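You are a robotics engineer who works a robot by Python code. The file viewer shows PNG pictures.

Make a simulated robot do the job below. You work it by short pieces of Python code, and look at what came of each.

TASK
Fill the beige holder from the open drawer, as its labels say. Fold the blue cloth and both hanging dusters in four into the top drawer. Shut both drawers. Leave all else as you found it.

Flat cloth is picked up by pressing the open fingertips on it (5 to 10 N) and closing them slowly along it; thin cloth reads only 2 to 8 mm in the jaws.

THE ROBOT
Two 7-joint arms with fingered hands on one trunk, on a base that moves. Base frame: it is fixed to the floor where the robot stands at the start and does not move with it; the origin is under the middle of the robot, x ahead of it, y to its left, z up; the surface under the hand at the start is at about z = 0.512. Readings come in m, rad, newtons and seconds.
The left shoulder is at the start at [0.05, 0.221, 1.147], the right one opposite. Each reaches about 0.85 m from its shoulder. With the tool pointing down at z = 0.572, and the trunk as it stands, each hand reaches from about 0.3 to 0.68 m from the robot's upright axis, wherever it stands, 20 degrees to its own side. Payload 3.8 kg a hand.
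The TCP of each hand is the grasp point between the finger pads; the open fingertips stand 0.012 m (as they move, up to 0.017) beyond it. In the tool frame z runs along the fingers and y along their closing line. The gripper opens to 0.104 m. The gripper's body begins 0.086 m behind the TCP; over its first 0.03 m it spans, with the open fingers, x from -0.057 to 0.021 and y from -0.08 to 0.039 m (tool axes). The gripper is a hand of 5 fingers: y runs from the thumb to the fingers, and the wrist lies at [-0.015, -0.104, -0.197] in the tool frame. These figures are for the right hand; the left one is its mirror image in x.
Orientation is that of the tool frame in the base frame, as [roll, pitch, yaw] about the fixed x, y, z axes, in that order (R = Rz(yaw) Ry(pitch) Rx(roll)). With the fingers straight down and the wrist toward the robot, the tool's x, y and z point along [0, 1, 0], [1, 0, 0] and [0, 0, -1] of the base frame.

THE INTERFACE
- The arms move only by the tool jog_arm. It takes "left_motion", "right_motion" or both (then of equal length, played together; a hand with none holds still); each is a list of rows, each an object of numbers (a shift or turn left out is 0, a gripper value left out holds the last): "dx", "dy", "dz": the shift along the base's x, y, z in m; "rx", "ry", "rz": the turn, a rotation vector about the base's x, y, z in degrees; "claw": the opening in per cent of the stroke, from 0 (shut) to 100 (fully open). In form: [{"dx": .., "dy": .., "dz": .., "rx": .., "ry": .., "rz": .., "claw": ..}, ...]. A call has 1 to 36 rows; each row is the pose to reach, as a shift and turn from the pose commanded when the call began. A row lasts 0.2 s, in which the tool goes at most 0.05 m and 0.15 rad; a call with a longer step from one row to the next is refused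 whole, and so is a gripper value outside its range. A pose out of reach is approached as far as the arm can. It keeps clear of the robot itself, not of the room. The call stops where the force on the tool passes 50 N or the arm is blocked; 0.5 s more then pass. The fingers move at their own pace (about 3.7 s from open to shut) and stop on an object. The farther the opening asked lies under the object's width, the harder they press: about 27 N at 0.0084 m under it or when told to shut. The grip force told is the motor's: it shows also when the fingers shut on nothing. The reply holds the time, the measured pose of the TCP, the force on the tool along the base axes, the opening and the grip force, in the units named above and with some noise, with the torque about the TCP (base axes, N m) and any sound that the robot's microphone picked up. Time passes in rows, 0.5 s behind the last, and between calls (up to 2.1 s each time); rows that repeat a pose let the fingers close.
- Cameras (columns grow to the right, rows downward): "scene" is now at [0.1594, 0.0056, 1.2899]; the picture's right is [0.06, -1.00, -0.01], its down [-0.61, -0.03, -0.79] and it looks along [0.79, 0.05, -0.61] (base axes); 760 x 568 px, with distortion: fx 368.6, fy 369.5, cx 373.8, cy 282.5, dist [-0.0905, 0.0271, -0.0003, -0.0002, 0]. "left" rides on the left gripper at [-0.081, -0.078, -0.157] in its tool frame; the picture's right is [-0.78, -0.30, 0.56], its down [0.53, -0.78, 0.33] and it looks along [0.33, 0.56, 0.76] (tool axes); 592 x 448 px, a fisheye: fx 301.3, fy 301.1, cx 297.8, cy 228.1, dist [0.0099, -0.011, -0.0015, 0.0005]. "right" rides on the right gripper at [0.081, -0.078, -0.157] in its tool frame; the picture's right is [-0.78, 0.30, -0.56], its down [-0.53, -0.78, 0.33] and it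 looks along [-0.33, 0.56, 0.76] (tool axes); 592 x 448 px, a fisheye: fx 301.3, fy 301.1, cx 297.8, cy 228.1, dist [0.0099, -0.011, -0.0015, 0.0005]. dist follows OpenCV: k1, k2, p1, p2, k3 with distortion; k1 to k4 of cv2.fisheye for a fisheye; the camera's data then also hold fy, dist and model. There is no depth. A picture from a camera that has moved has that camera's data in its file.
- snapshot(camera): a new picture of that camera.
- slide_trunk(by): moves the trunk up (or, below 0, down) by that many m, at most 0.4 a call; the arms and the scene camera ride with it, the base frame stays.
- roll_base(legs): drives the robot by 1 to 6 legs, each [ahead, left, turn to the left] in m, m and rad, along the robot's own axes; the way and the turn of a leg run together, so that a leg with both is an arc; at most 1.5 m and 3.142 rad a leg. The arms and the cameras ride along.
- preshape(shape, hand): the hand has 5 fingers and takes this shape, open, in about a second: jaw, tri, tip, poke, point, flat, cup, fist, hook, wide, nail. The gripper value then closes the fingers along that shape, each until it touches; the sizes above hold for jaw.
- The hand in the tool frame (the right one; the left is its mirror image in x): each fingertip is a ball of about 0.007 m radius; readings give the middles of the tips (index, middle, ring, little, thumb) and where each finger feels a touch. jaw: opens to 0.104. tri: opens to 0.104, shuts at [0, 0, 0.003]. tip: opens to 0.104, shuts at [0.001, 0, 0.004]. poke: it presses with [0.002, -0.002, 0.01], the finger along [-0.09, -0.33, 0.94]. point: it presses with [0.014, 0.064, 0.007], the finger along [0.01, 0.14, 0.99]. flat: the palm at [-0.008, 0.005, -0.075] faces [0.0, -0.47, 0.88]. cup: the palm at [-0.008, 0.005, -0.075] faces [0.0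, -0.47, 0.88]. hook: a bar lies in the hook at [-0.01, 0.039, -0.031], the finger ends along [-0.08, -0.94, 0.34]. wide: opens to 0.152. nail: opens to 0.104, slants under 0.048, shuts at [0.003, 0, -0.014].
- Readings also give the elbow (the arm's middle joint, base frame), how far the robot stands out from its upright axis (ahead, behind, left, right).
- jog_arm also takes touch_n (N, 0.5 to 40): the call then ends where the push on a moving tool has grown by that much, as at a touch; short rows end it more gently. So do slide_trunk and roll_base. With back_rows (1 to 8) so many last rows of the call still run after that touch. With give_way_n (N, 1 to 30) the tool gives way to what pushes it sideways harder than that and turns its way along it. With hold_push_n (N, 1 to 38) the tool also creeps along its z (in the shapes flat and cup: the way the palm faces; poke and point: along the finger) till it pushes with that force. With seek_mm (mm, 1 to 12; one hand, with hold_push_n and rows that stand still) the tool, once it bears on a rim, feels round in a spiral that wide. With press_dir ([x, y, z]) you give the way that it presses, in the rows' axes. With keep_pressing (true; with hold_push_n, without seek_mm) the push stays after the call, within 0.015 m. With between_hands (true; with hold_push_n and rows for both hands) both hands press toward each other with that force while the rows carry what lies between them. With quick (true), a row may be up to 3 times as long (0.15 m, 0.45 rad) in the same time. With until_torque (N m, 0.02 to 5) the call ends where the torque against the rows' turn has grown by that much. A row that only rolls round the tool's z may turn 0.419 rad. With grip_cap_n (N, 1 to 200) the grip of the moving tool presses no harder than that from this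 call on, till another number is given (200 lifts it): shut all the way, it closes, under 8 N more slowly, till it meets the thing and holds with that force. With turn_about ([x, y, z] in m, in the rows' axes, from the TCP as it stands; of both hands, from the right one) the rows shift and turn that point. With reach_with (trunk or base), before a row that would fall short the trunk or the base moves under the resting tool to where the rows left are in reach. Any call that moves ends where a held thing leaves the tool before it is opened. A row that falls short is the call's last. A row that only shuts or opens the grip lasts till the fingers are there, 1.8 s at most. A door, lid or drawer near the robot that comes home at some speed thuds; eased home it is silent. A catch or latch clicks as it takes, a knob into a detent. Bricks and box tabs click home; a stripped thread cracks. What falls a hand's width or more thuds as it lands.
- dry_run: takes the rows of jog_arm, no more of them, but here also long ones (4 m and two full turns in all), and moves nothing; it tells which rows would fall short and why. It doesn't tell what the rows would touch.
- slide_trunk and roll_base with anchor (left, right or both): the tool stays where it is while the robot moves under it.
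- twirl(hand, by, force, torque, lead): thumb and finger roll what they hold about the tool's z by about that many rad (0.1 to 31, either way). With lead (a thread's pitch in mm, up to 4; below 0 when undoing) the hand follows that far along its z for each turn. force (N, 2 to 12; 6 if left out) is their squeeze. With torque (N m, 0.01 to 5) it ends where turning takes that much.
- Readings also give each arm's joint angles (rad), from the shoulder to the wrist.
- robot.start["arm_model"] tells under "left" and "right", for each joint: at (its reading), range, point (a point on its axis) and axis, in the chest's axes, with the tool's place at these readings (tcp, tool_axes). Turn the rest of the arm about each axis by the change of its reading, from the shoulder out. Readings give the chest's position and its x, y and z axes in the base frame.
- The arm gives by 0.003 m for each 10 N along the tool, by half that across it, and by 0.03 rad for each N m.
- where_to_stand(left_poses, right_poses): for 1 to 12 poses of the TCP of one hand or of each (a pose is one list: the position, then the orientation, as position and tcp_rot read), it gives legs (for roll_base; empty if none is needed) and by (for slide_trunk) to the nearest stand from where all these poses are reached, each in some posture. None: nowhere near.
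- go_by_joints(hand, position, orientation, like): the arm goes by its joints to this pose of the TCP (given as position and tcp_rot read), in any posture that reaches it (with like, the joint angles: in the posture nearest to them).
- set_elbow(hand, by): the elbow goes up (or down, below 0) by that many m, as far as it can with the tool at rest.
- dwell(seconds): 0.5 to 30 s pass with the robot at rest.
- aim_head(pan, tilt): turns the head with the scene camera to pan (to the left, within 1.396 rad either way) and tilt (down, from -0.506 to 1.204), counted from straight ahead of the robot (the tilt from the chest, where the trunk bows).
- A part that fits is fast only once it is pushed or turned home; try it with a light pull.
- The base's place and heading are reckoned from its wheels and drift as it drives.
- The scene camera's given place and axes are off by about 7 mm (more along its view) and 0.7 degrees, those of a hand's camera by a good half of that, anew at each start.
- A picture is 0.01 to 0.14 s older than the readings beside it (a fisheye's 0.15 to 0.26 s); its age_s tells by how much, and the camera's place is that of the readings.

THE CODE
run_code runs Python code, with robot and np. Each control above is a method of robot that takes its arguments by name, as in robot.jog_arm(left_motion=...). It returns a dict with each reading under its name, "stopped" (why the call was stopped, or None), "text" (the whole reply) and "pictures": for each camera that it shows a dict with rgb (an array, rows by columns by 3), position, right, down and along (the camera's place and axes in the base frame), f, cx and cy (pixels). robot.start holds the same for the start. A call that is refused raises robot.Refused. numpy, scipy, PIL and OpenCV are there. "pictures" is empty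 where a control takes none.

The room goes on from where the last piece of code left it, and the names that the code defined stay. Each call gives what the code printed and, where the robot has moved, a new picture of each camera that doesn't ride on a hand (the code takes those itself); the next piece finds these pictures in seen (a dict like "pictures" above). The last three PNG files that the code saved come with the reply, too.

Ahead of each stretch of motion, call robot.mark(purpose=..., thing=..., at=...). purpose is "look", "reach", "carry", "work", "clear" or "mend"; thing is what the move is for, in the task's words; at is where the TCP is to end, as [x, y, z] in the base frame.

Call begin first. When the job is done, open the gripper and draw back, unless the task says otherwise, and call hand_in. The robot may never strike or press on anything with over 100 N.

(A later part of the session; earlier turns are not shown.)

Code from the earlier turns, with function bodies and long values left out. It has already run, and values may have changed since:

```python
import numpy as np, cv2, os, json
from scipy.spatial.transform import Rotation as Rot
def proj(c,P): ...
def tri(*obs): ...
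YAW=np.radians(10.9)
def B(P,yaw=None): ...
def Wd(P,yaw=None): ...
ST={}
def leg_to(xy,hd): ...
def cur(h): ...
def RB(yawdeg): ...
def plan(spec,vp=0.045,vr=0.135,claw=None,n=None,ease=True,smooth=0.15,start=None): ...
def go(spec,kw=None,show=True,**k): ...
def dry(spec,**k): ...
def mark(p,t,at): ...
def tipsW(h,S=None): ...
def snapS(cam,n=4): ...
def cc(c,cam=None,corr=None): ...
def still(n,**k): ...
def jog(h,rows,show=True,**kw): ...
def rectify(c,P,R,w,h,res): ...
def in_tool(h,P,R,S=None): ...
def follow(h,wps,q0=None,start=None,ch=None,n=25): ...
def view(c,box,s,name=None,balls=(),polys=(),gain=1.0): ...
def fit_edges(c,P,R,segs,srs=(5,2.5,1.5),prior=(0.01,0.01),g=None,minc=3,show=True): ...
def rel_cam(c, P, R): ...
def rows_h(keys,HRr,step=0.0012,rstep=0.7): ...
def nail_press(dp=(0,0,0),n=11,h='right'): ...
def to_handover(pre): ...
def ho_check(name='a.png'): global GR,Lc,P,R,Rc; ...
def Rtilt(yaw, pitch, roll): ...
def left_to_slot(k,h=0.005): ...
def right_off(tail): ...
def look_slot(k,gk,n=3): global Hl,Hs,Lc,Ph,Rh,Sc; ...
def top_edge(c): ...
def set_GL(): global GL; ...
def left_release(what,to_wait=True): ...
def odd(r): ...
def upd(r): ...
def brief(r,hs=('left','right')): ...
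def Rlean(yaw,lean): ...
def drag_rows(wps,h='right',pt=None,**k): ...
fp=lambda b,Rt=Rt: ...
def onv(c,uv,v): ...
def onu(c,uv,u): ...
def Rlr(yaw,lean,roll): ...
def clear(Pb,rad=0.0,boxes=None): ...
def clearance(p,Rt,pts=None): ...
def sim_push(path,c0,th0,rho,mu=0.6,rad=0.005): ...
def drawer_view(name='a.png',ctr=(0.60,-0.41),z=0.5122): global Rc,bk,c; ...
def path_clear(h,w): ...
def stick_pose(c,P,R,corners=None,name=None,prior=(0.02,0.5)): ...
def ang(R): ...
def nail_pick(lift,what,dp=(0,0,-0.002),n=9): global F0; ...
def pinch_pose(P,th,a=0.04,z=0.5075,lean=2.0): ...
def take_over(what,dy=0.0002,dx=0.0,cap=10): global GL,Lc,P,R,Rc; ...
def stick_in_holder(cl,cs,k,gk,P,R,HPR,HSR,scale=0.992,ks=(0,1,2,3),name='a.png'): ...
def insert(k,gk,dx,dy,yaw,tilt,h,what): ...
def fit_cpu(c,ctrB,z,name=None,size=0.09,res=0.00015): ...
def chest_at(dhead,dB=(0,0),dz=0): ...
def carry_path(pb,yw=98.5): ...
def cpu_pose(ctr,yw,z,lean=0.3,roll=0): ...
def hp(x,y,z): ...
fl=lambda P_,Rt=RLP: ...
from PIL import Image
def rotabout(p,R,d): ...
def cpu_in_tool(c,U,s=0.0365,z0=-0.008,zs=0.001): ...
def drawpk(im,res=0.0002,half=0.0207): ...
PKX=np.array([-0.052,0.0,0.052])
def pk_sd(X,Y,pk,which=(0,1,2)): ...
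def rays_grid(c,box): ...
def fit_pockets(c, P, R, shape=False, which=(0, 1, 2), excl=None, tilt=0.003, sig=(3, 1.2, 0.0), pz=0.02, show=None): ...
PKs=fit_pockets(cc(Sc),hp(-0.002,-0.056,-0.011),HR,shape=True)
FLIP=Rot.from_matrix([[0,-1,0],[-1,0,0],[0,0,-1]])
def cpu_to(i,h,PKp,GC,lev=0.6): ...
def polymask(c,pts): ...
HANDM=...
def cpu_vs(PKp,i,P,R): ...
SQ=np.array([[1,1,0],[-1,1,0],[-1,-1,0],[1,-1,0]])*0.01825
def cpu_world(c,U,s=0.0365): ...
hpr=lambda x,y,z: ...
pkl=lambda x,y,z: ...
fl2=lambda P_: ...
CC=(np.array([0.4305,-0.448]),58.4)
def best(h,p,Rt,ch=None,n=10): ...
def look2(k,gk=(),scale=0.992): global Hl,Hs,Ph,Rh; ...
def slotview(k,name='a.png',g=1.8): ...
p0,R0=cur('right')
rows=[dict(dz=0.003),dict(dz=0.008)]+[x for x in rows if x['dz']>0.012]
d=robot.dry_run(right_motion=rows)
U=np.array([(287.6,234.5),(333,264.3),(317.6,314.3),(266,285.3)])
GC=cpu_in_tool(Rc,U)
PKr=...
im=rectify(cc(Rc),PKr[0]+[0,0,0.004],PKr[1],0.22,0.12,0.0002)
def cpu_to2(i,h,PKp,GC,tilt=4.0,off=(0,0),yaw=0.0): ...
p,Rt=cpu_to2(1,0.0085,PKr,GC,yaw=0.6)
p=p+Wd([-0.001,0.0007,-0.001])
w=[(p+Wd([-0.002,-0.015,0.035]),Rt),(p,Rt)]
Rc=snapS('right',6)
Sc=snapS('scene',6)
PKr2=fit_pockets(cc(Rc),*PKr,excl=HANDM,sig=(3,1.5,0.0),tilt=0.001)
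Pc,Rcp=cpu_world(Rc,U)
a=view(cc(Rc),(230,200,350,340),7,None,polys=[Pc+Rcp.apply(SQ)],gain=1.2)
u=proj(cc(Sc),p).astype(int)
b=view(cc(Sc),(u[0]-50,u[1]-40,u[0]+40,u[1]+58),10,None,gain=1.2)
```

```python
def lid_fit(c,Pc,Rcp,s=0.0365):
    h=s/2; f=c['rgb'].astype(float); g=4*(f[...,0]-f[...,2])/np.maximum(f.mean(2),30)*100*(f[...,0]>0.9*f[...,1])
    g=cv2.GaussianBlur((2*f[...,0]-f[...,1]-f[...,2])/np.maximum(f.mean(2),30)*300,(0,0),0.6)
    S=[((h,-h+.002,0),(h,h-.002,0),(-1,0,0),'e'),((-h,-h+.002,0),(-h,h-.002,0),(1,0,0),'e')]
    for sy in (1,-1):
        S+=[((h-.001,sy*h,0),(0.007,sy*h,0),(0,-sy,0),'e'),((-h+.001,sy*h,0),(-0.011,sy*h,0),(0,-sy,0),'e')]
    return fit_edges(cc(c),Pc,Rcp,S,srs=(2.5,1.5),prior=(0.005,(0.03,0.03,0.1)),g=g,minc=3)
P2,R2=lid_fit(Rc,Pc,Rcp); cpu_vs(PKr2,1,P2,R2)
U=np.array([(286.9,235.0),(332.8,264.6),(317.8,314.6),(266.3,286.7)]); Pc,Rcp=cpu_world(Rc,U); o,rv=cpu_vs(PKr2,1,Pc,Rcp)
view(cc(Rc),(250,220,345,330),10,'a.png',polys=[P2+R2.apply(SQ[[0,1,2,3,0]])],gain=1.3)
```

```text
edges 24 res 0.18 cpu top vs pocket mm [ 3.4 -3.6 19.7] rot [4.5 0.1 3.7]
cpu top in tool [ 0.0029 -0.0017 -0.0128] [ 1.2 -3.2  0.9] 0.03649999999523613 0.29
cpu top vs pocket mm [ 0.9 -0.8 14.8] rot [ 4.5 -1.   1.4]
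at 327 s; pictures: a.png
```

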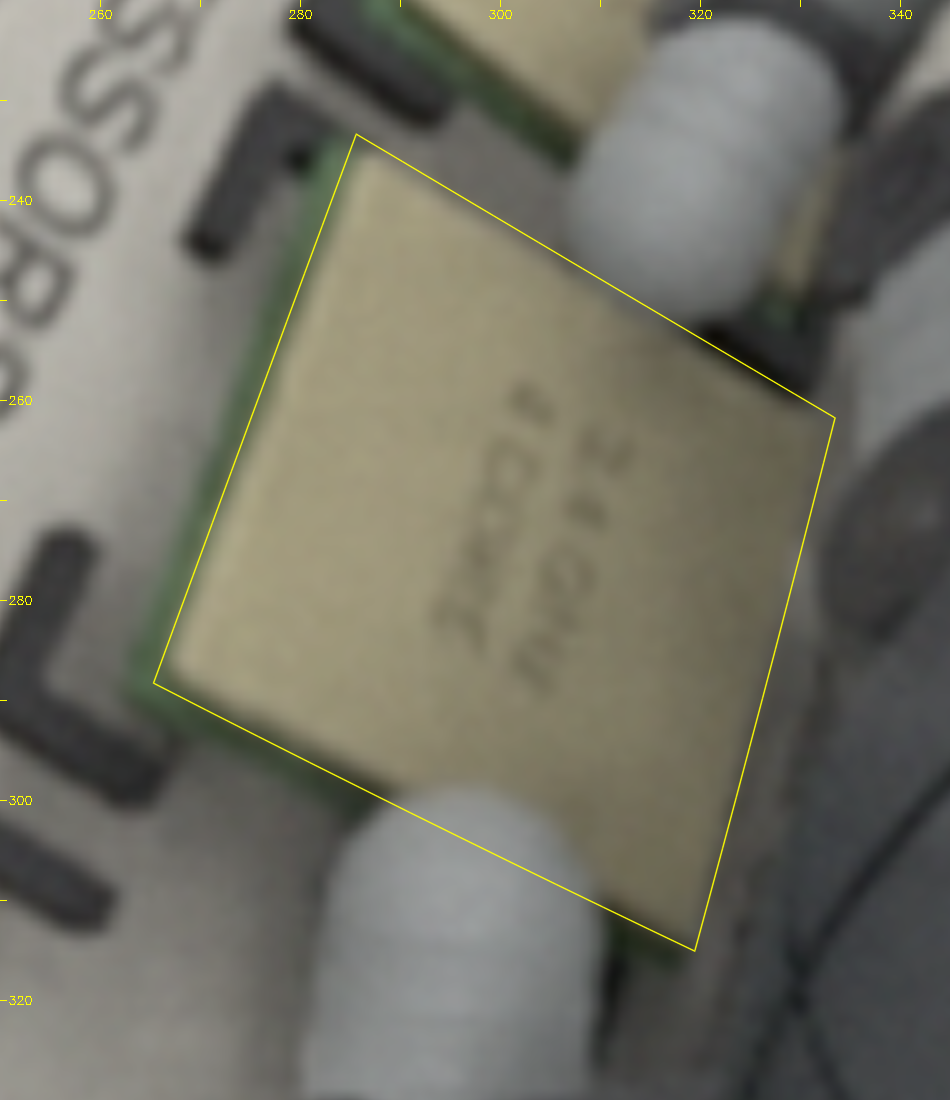

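```python
U=np.array([(286.4,234.8),(333,262.9),(318.7,314.5),(266.4,287.3)]); Pc,Rcp=cpu_world(Rc,U); o,rv=cpu_vs(PKr2,1,Pc,Rcp)
PKs=fit_pockets(cc(Sc),PKs[0],PKs[1],which=(1,2),excl=polymask(Sc,[(430,280),(430,316),(450,328),(458,326),(488,343),(496,337),(520,345),(540,330),(540,280)]),sig=(4,2,1,0.0),tilt=0.001)
a_,b_=rel_cam(cc(Rc),*PKr2),rel_cam(cc(Sc),*PKs)
for ur,us in zip(U,[(460.8,324.7),(474.5,304.6),(501.3,318.0),(487.8,337.9)]):
    Pt,e=tri((a_,ur),(b_,us)); print(((Pt)*1e3).round(1),e)
im=rectify(cc(Rc),PKr2[0]+[0,0,0.0135],PKr2[1],0.12,0.07,0.0001); im2=rectify(cc(Sc),PKs[0]+[0,0,0.0135],PKs[1],0.12,0.07,0.0001)
Image.fromarray(np.vstack([drawpk(im,0.0001),drawpk(im2,0.0001)])).save('a.png')
```

```text
cpu top in tool [ 0.0034 -0.002  -0.0138] [ 0.6 -3.5 -0.4] 0.036499999991571865 0.09
cpu top vs pocket mm [ 1.2 -1.3 15.8] rot [ 4.8 -0.4  2.7]
pockets res 0.84 shape [0.0208 0.0025 0.0096 0.0044 0.9   ] [0.7568 0.4106 0.8364] [-0.54 -0.08  9.24]
[-18.2 -18.8  12.5] [0.0011, 0.0011]
[-20.7  18.8  14. ] [0.0006, 0.0006]
[15.8 21.9 12.1] [0.0005, 0.0005]
[ 17.8 -16.4  12.5] [0.0018, 0.0018]
at 327 s; pictures: a.png
```

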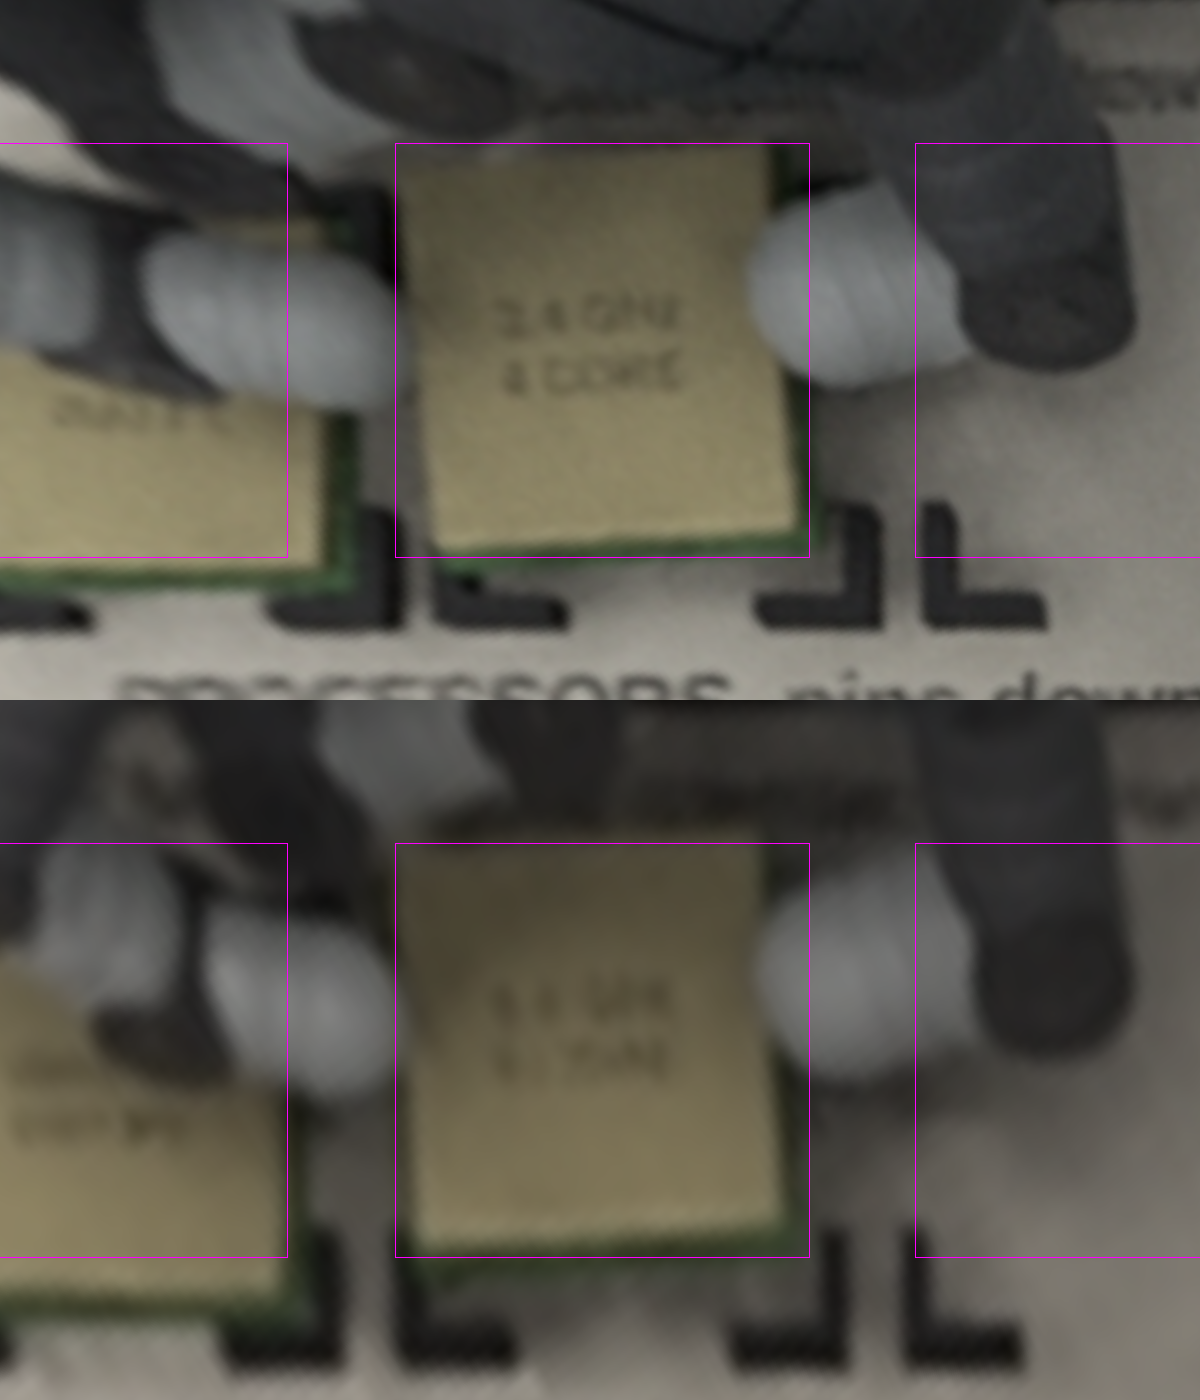

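```python
Rh_=Rot.from_euler('z',PKr2[1].as_euler('xyz')[2]); z0=ST['right_position'][2]
rows=rows_h([(-0.0001,0.0002,-0.0012,0,0,-3.0),(-0.0001,0.0002,-0.0048,0,0,-3.0),(-0.0001,-0.0012,-0.0052,0,0,-3.0),(-0.0001,-0.0010,-0.011,-2,0,-3.0)],Rh_,step=0.0015,rstep=1.6)
r=jog('right',rows,touch_n=2.5); print(len(rows),'sank',z0-r['right_position'][2],r['right_torque'])
Rc=snapS('right',6); Sc=snapS('scene',6)
PKr2=fit_pockets(cc(Rc),*PKr2,excl=HANDM,sig=(1.5,0.0),tilt=0.001)
def pkview(z=0.006,x=0.0):
    ims=[rectify(cc(c_),H_[0]+H_[1].apply([x,0,z]),H_[1],0.13,0.07,0.0001) for c_,H_ in ((Rc,PKr2),(Sc,PKs))]
    Image.fromarray(np.clip(255*(np.vstack(ims)/255.)**(1/1.3),0,255).astype(np.uint8)).save('a.png')
pkview()
```

```text
!! stopped in row 9 (right hand): the force on the tool changed by as much as was asked; the commanded pose now lies on the row's line, as far along as the tool got
t 329.4 stopped: stopped in row 9 (right hand): the force on the tool changed by as much as was asked; the 
  right B [0.7645 0.4111 0.8216] F [0.5, 0.1, 0.6]  w 0.0349 gf 6.0 elb [0.83 0.02 1.17] q [-0.93  2.4   0.87  2.03  1.56 -0.43  0.2 ] touch [[0.001, 0.0195, -0.0116], None, None, None, [-0.0004, -0.0203, -0.0106]]
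10 sank 0.006199999999999983 [0.01, 0.05, 0.01]
pockets res 1.88 shape [0.0208 0.0025 0.0096 0.0044 0.9   ] [0.7641 0.4082 0.8254] [-0.77  0.27  8.23]
at 329 s; pictures: scene, a.png
```

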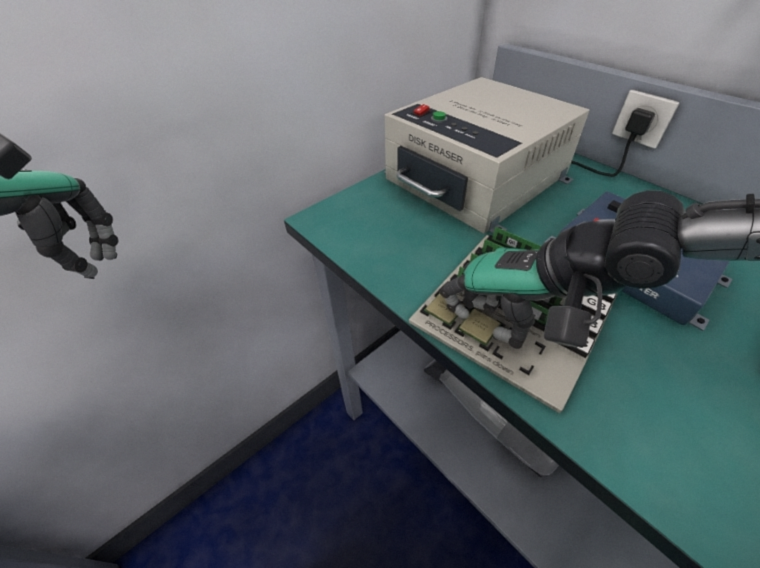

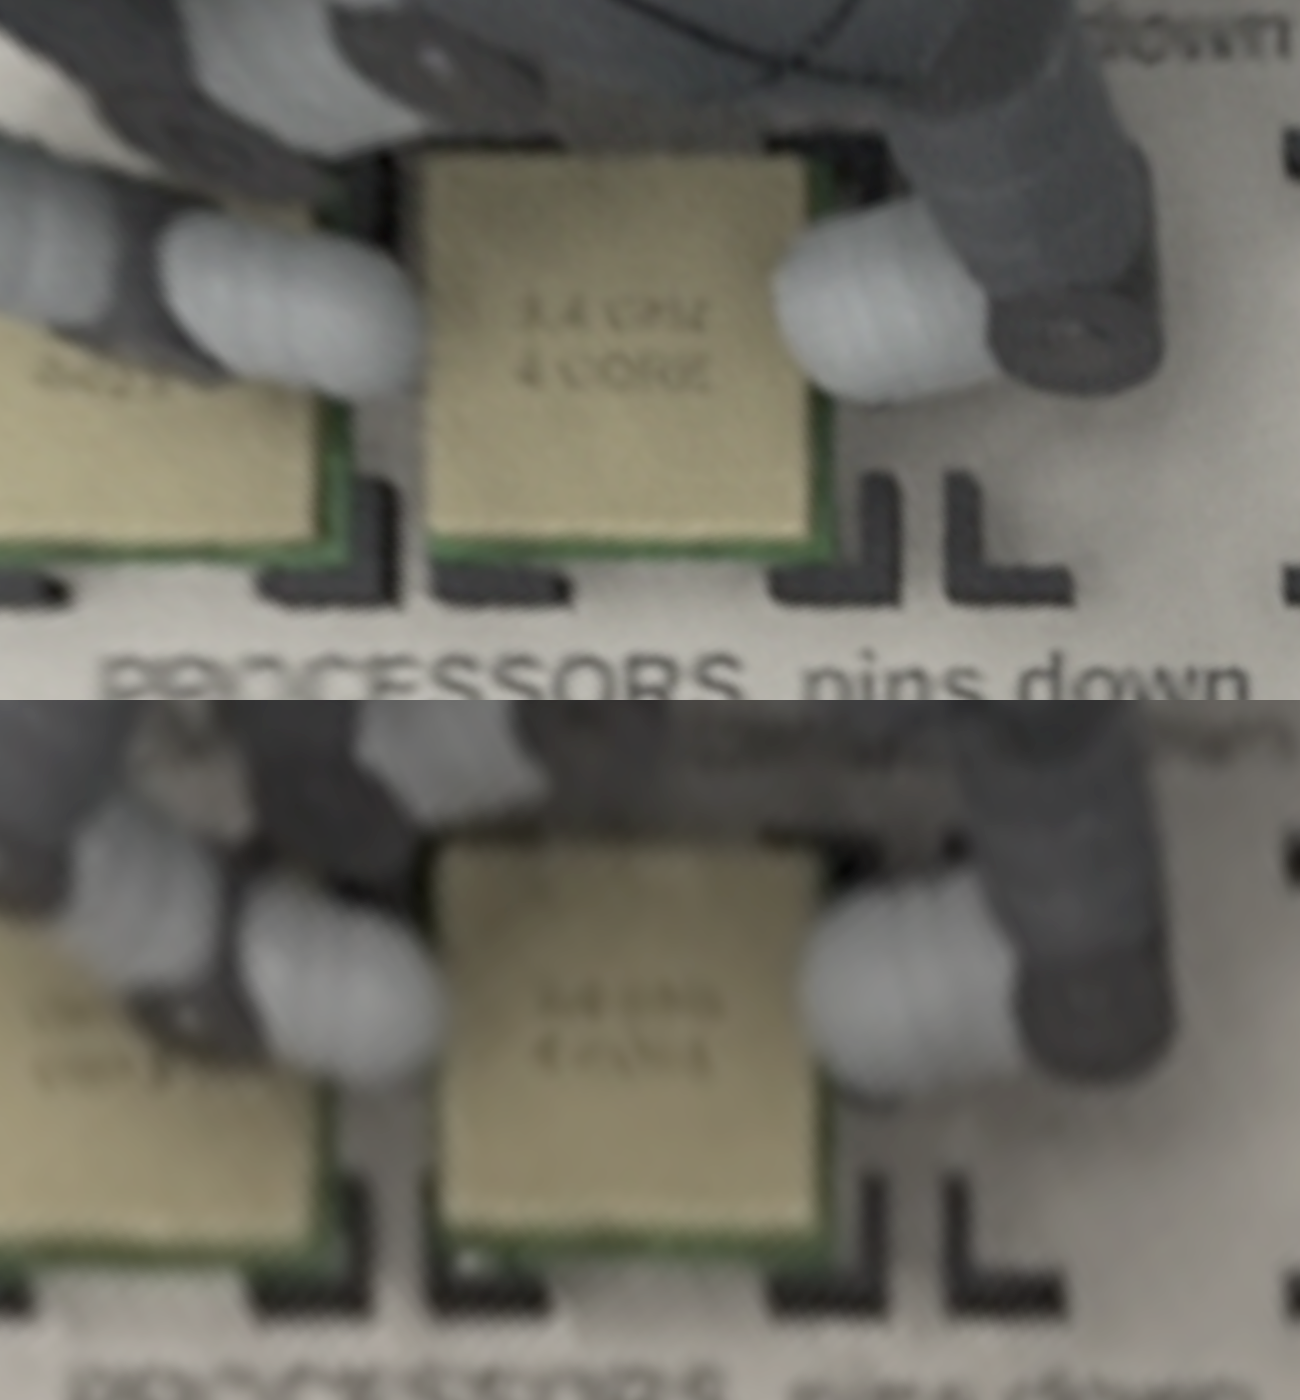

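```python
z0=ST['right_position'][2]
rows=rows_h([(0.0014,0.0008,0.0,0,0,0),(0.0014,0.0008,-0.0045,0,0,0)],Rh_,step=0.0009)
r=jog('right',rows,touch_n=2.5); print(len(rows),'sank',z0-r['right_position'][2],r['right_torque'])
Rc=snapS('right',6); Sc=snapS('scene',6)
PKr2=fit_pockets(cc(Rc),*PKr2,excl=HANDM,sig=(1.5,0.0),tilt=0.001); pkview()
```

```text
!! stopped in row 6 (right hand): the force on the tool changed by as much as was asked; the commanded pose now lies on the row's line, as far along as the tool got
t 331.1 stopped: stopped in row 6 (right hand): the force on the tool changed by as much as was asked; the 
  right B [0.7657 0.4096 0.8206] F [0.3, -0.4, 1.4]  w 0.0347 gf 5.5 elb [0.83 0.02 1.17] q [-0.93  2.4   0.86  2.03  1.56 -0.43  0.2 ] touch [[0.001, 0.023, -0.0094], None, None, None, [-0.0012, -0.0195, -0.009]]
7 sank 0.0010000000000000009 [0.03, 0.03, 0.0]
pockets res 1.85 shape [0.0208 0.0025 0.0096 0.0044 0.9   ] [0.7641 0.4083 0.825 ] [-0.87  0.31  8.28]
at 331 s; pictures: scene, a.png
```

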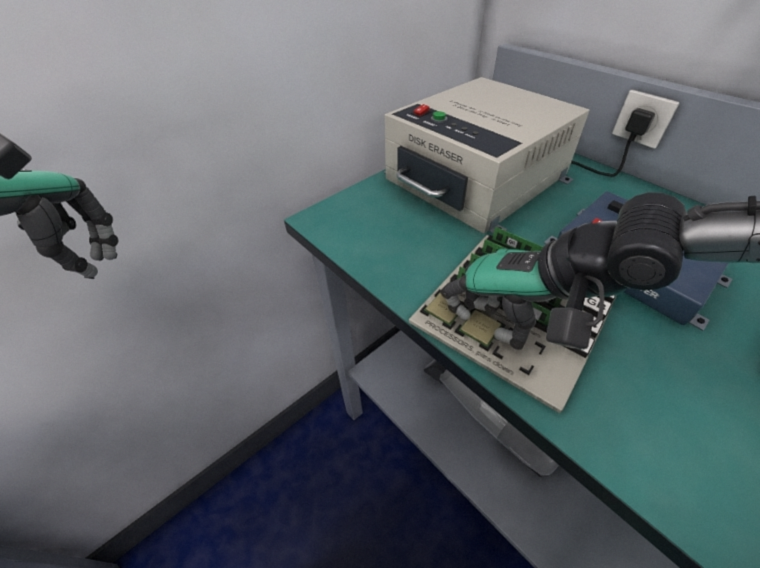

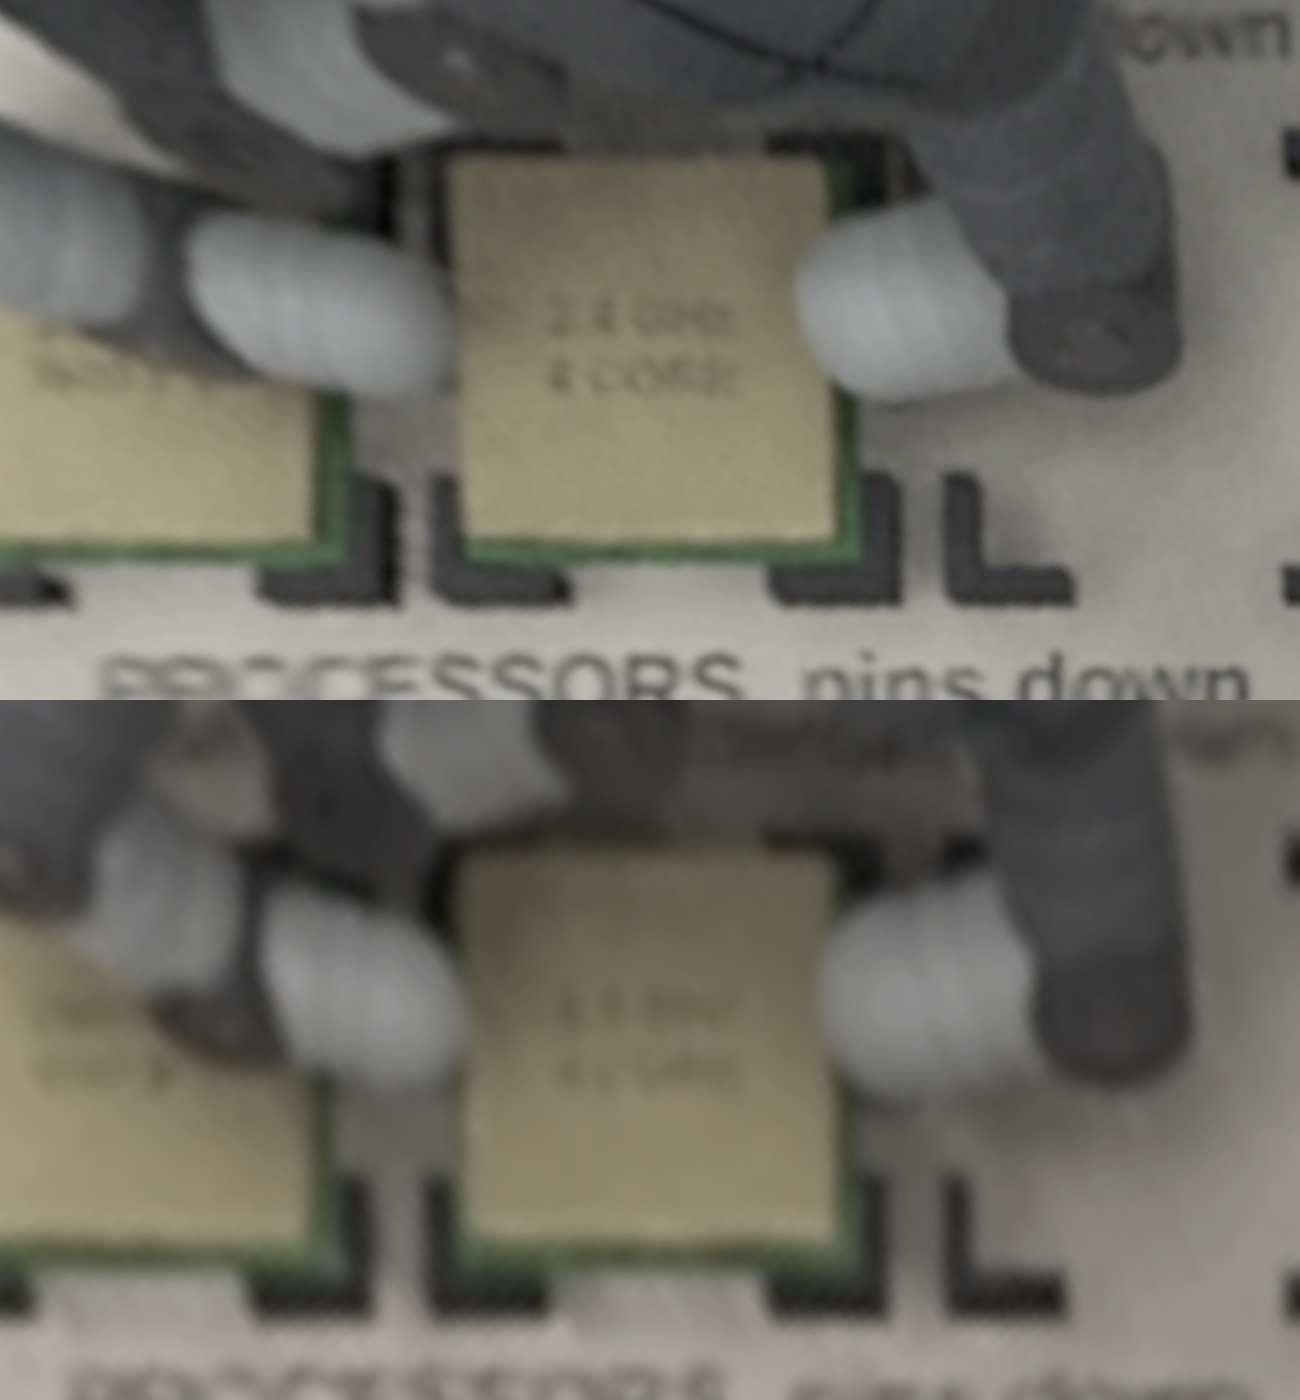

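```python
p0,R0=cur('right'); mark("clear","processor",Wd([0.785,0.325,0.91]))
r=jog('right',still(1,claw=40.5))
Rc=snapS('right',5); Sc=snapS('scene',5); pkview(); Image.open('a.png').save('b.png')
w=[(p0+[0,0,0.025],R0),(Wd([0.775,0.34,0.905]),RB(92))]
rows=[dict(dz=0.003),dict(dz=0.010)]+[x for x in plan({'right':w},vp=0.035)['right_motion'] if x['dz']>0.015]
r=jog('right',rows)
Rc=snapS('right',6); Sc=snapS('scene',6)
PKr2=fit_pockets(cc(Rc),*PKr2,which=(2,),sig=(3,1.5,0.0),tilt=0.001,pz=0.001); pkview()
```

```text
t 332.2 stopped: None
  right B [0.7657 0.4096 0.8206] F [0.0, -1.7, 1.9] [0.09, -0.78, 1.28] w 0.0416 gf 0.0 elb [0.83 0.02 1.17] q [-0.93  2.4   0.86  2.03  1.56 -0.43  0.2 ] touch [[0.0018, 0.0328, -0.0092], None, None, None, None]
t 334.7 stopped: None
  right B [0.7748 0.3392 0.9044] F [-0.1, 0.1, -0.2]  w 0.0419 gf 0.2 elb [ 0.81 -0.08  1.18] q [-0.65  2.08  0.84  2.26  1.69 -0.67  0.15] touch None
pockets res 1.04 shape [0.0208 0.0025 0.0096 0.0044 0.9   ] [0.7643 0.4067 0.8258] [-0.87  0.32  8.29]
at 335 s; pictures: scene, b.png, a.png
```

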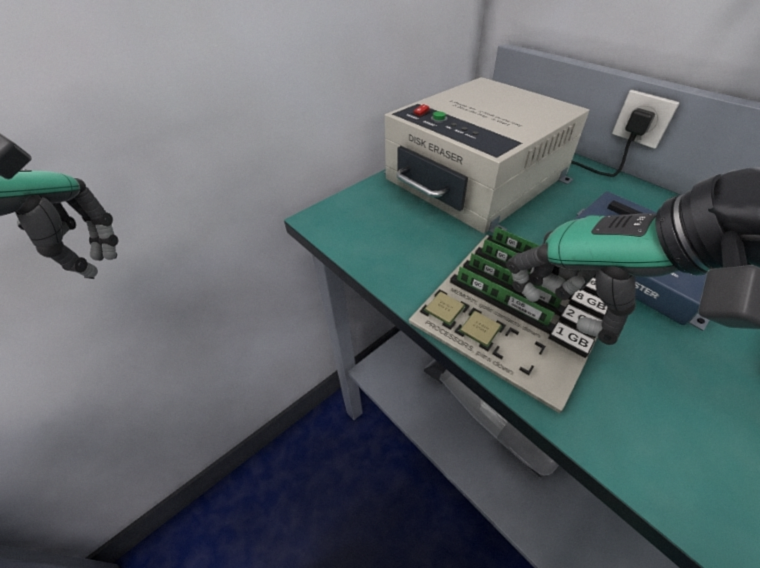

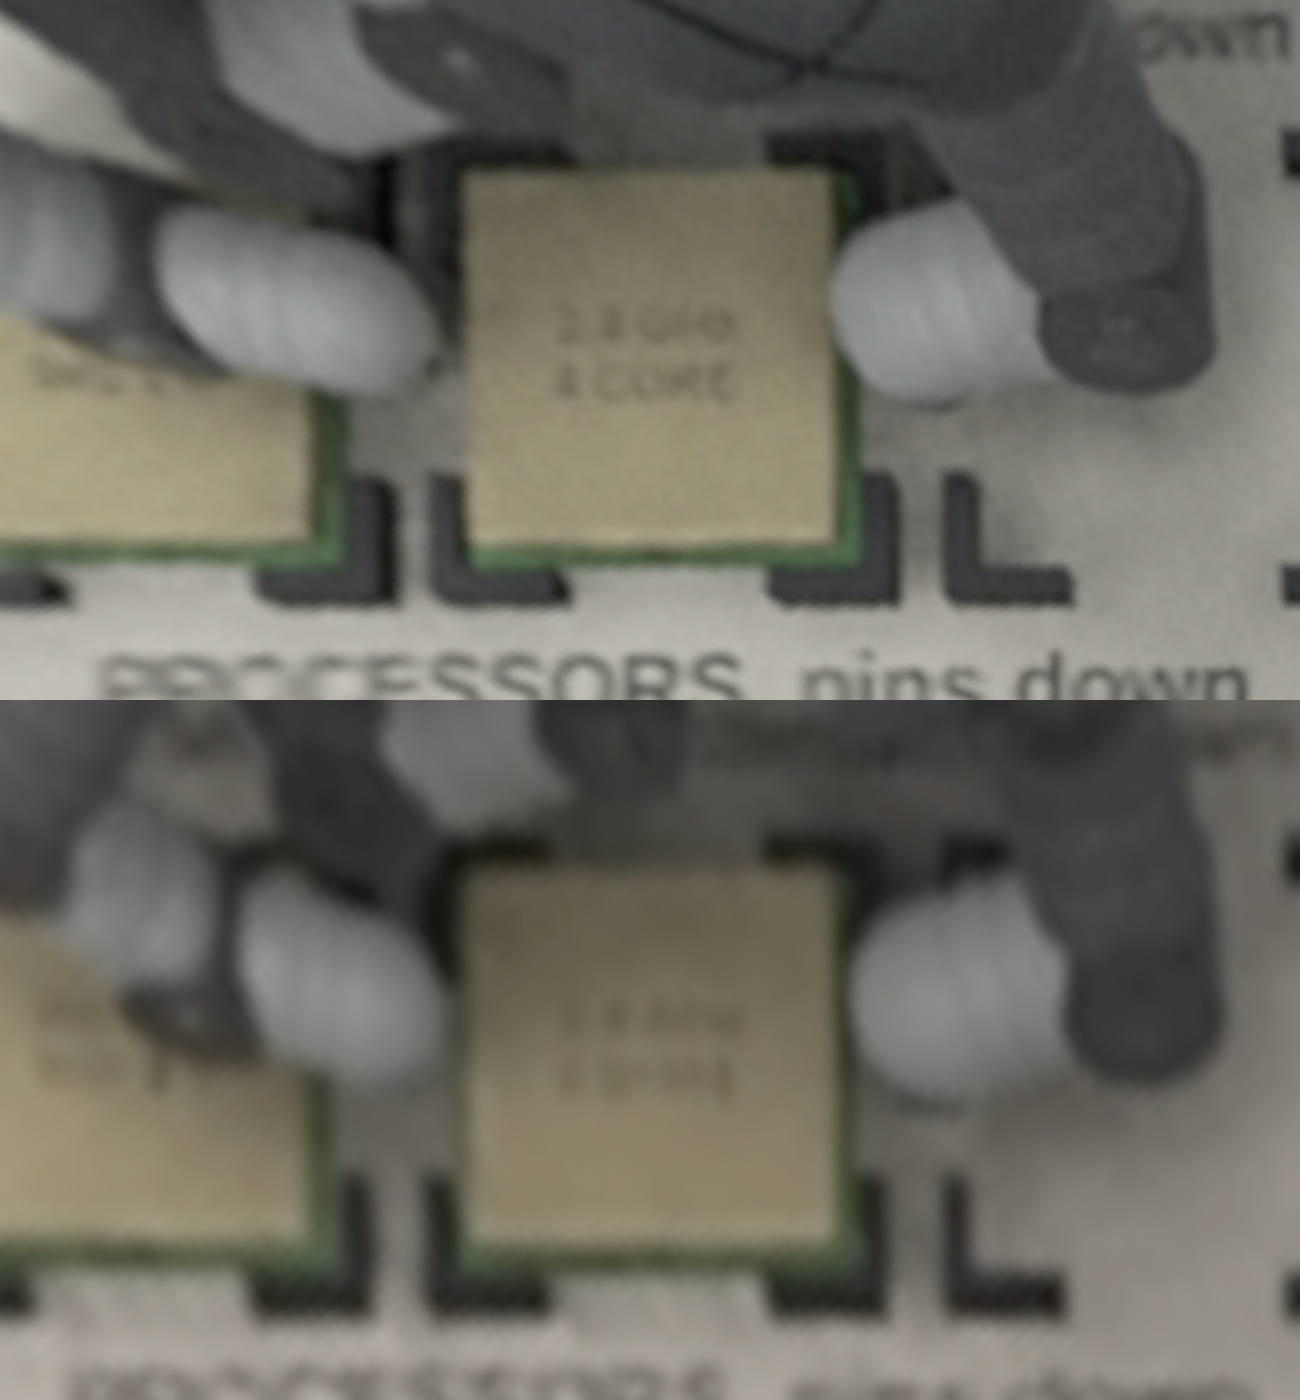

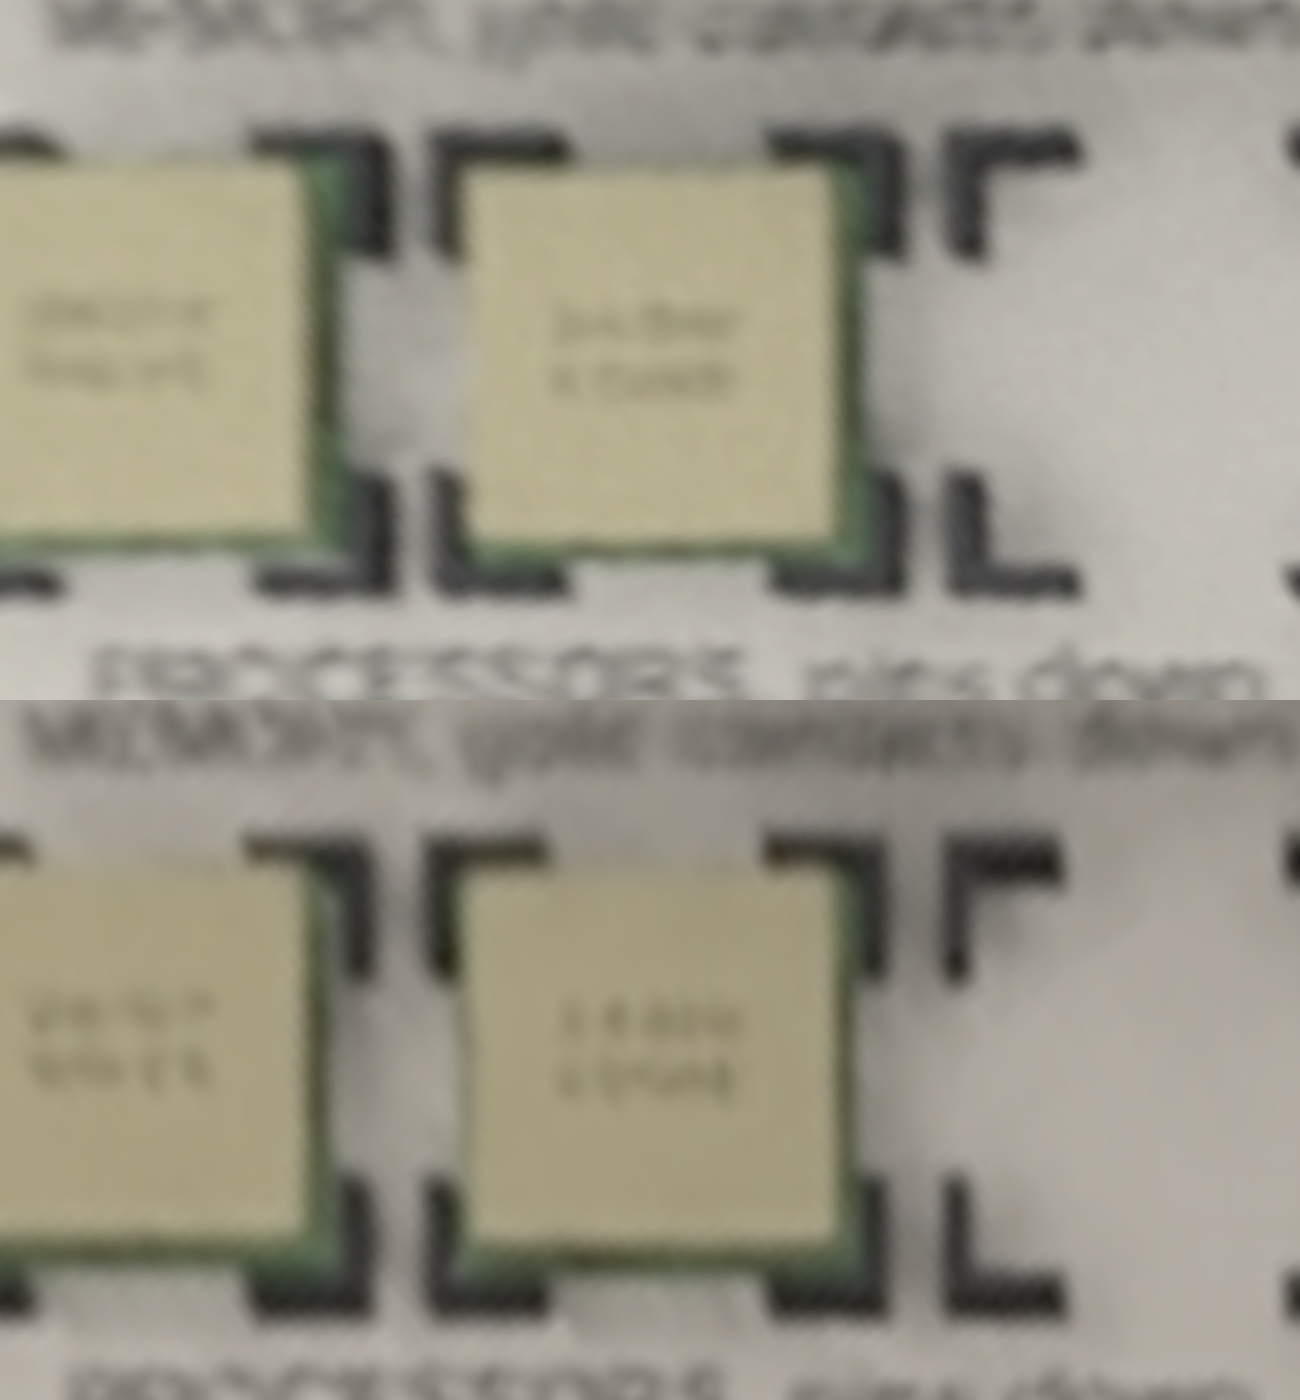

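```python
x,y,h=ST['robot x, y, heading']; hd=np.degrees(h-YAW); bB=B([x,y,0])[:2]; print(bB,hd)
def stand(uv,heading,dz=0):
    ch=chest_at(heading-hd,np.array(uv)-bB,dz); Rz=Rot.from_euler('z',np.radians(heading-hd)); o=np.array([x,y,0]); o2=Wd([uv[0],uv[1],dz])
    return ch,lambda hnd:(o2+Rz.apply(cur(hnd)[0]-o),Rz*cur(hnd)[1])
for roll in (-10,-15,-20):
    pC,RC=cpu_pose(CC[0],58.4,0.506,roll=roll); print('roll',roll,clearance(pC,RC),clearance(pC+[0,0,0.03],RC),clearance(pC+[0.01,0,0.08],RC))
pC,RC=cpu_pose(CC[0],58.4,0.506,roll=-13)
for uv,heading in (((0.358,0.165),0),((0.358,0.165),-8),((0.358,0.12),0),((0.358,0.12),-8),((0.358,0.12),8)):
    ch,hs=stand(uv,heading); st=hs('right')
    w=[(Wd([0.66,-0.25,0.91]),RB(55)),(Wd([0.53,-0.40,0.85]),RB(58)),(Wd([0.47,-0.445,0.66]),Rlr(58.4,0,-10)),(pC+Wd([0.008,0,0.05]),RC),(pC,RC)]
    q,e,mm,ze,pts=follow('right',w,None,st,ch,n=40); print(uv,heading,B(st[0]).round(2),q.round(2),round(e,4),round(mm,2),clearance(pC,RC,pts))
```

```text
[0.3629 0.1577] 37.57222946806764
roll -10 [0.015 0.036 0.003] [0.015 0.062 0.019] [0.025 0.104 0.066]
roll -15 [0.017 0.033 0.012] [0.017 0.061 0.024] [0.027 0.106 0.068]
roll -20 [0.02  0.032 0.018] [0.02 0.06 0.03] [0.029 0.108 0.07 ]
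(0.358, 0.165) 0 [0.8  0.06 0.9 ] [ 0.15  0.91  0.04  0.08  1.75 -1.56 -2.54] 0.0256 0.05 [0.016 0.034 0.008 0.046]
(0.358, 0.165) -8 [ 0.78 -0.    0.9 ] [ 0.2   0.9   0.03  0.31  1.63 -1.54 -2.38] 0.0257 0.16 [0.016 0.034 0.008 0.04 ]
(0.358, 0.12) 0 [0.8  0.01 0.9 ] [-0.14  0.75  0.59  0.5   1.4  -1.58 -2.35] 0.0001 0.09 [0.016 0.034 0.008 0.028]
(0.358, 0.12) -8 [ 0.78 -0.05  0.9 ] [-0.02  0.81  0.28  0.59  1.52 -1.53 -2.25] 0.0001 0.18 [0.016 0.034 0.008 0.028]
(0.358, 0.12) 8 [0.81 0.07 0.9 ] [-0.15  0.79  0.77  0.19  1.33 -1.58 -2.54] 0.0076 0.05 [0.016 0.034 0.008 0.029]
at 335 s; pictures: none, as the robot has not moved
```

```python
print(ST['time'])
leg=leg_to(Wd([0.358,0.112,0])[:2],YAW+np.radians(-4)); print(leg)
mark("reach","processor",pC)
r=upd(robot.roll_base(legs=[leg])); brief(r); print(r['robot x, y, heading'],B(r['robot x, y, heading'][:2]+[0]))
pC,RC=cpu_pose(CC[0],58.4,0.506,roll=-14)
w=[(Wd([0.66,-0.25,0.91]),RB(55)),(Wd([0.53,-0.40,0.85]),RB(58)),(Wd([0.475,-0.445,0.66]),Rlr(58.4,0,-10)),(pC+Wd([0.012,0,0.05]),RC)]
print(path_clear('right',w),follow('right',w+[(pC,RC)],n=40)[:4]); dry({'right':w+[(pC,RC)]})
```

```text
334.7
[-0.018269122270484467, -0.043316418910104466, -0.7255722816123912]
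t 337.1 stopped: None
  left B [0.7997 0.4823 0.9496] F [0.0, -0.3, 0.0]  w 0.0155 gf 0.2 elb [0.39 0.61 1.15] q [ 1.29  1.98 -0.97  2.33  1.41 -1.03  0.7 ] touch None
  right B [ 0.7821 -0.0305  0.9041] F [0.0, 0.2, -0.3]  w 0.0419 gf 0.0 elb [ 0.52 -0.37  1.18] q [-0.65  2.08  0.84  2.26  1.69 -0.67  0.15] touch None
[0.3292, 0.1785, 0.113] [0.357 0.113 0.   ]
[0.033 0.088 0.057] (array([-0.1101,  0.7674,  0.4118,  0.6251,  1.4775, -1.5537, -2.239 ]), np.float64(0.00012332384382612383), np.float64(0.14284835370583027), np.float64(0.8904461308748106))
20 rows: every row is in reach
right fingertips at the last pose, as now bent (base frame): [[0.52, -0.332, 0.519], [0.526, -0.368, 0.55], [0.54, -0.379, 0.553], [0.552, -0.383, 0.557], [0.5, -0.386, 0.52]]
at 337 s; pictures: scene
```

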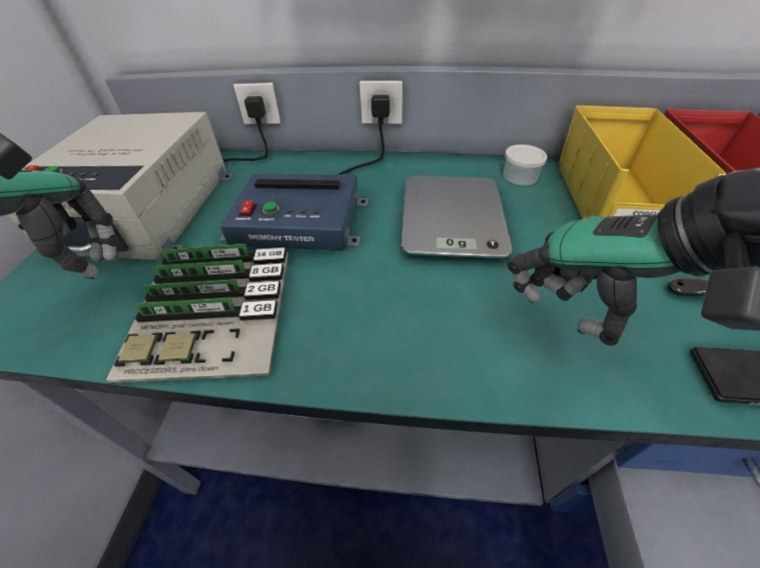

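```python
r=go({'right':w},claw={'right':46})
Rc=snapS('right',5); Image.fromarray(np.uint8(Rc['rgb'])).resize((1184,896),Image.LANCZOS).save('r.png')
cC,aC,im=fit_cpu(cc(Rc),CC[0],0.5165,'a.png')
```

```text
t 341.4 stopped: None
  right B [ 0.4437 -0.4477  0.5557] F [-0.4, -0.2, 0.2]  w 0.0477 gf 0.2 elb [ 0.31 -0.32  0.91] q [-0.36  0.79  0.52  0.97  1.6  -1.58 -2.05] touch None
cpu [ 0.4261 -0.4489  0.5165] size 0.0378 0.0379 ang 57.1
at 341 s; pictures: scene, r.png, a.png
```

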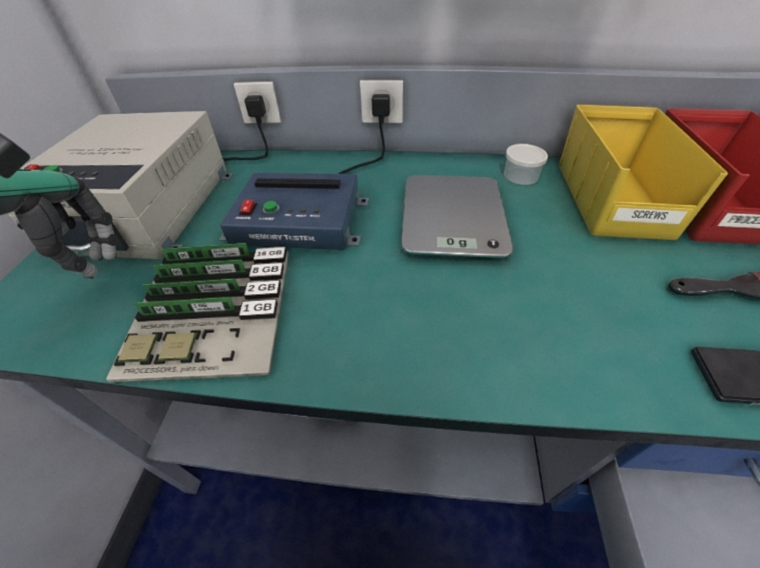

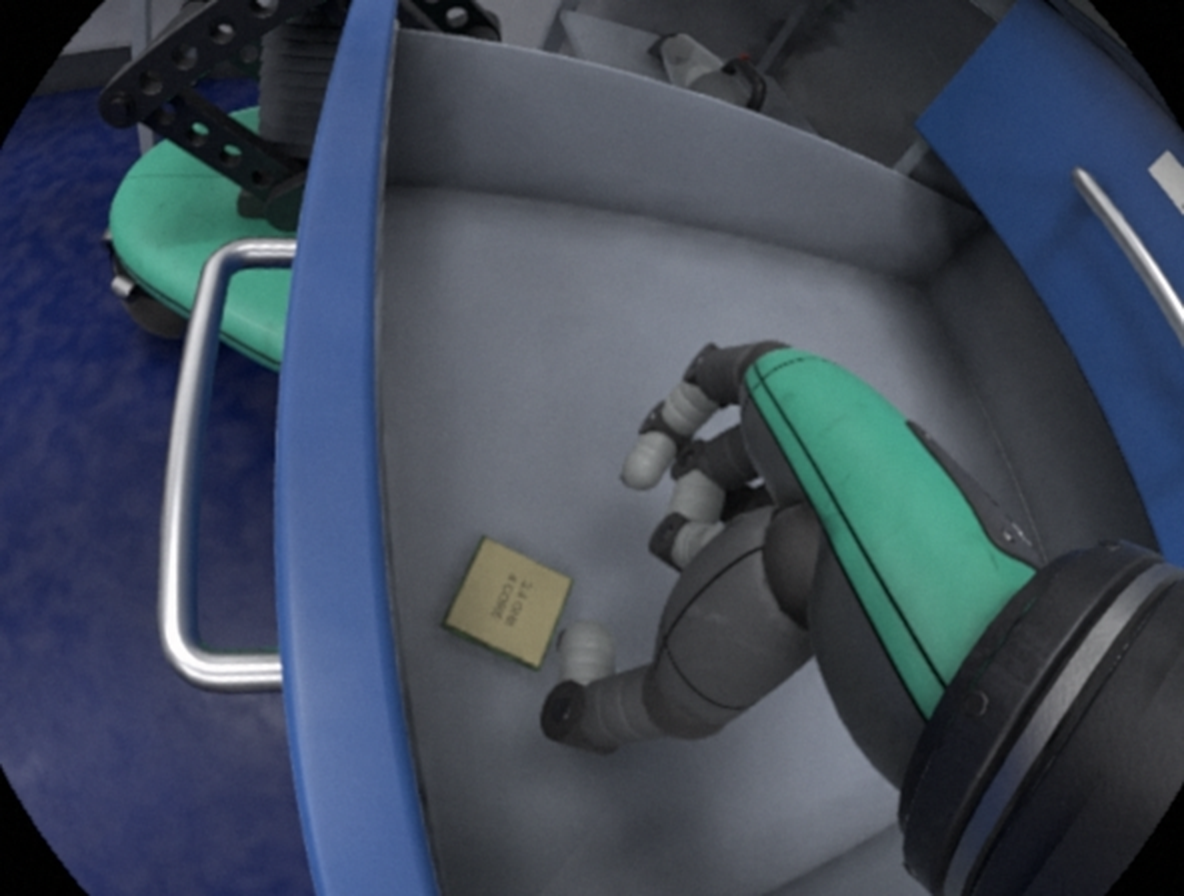

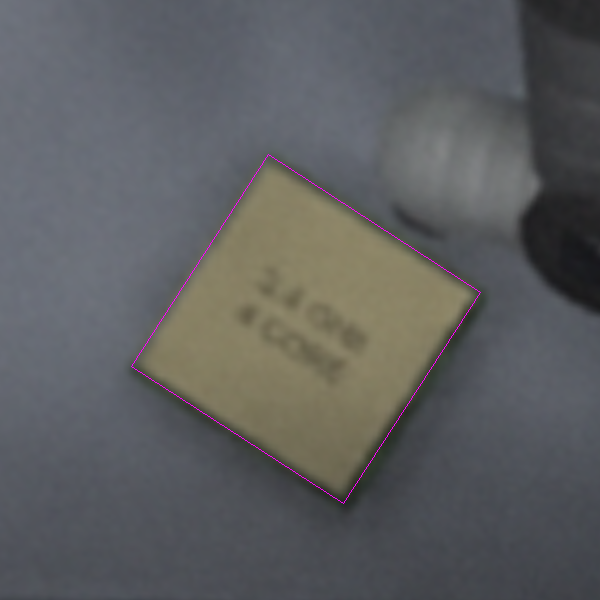

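```python
pC,RC=cpu_pose(cC,aC,0.506,roll=-13)
w=[(pC+Wd([0.002,0,0.022]),RC),(pC+[0,0,0.003],RC)]; print(clearance(pC+Wd([0.004,0,0]),RC),follow('right',w)[:4])
r=go({'right':w},vp=0.012,kw=dict(touch_n=4))
Rc=snapS('right',4); c2,a2,im=fit_cpu(cc(Rc),cC[:2],0.5165); print(in_tool('right',Wd(c2),RB(0))[0])
view(cc(Rc),(130,170,400,400),4,'a.png',tipsW('right')[[0,4]],gain=1.4)
```

```text
[0.015 0.034 0.006] (array([-0.187 ,  0.7711,  0.4195,  0.6883,  1.5509, -1.5275, -2.2177]), np.float64(0.00019979965302249392), np.float64(0.4286232572592146), np.float64(0.8939825860098904))
t 343.8 stopped: None
  right B [ 0.4264 -0.4478  0.5088] F [-0.1, 0.1, 0.2]  w 0.0477 gf 0.0 elb [ 0.34 -0.32  0.89] q [-0.19  0.77  0.42  0.69  1.54 -1.53 -2.22] touch None
cpu [ 0.4531 -0.4476  0.5165] size 0.0198 0.0249 ang 0.8
[-0.02    0.0146 -0.0125]
at 344 s; pictures: scene, a.png
```

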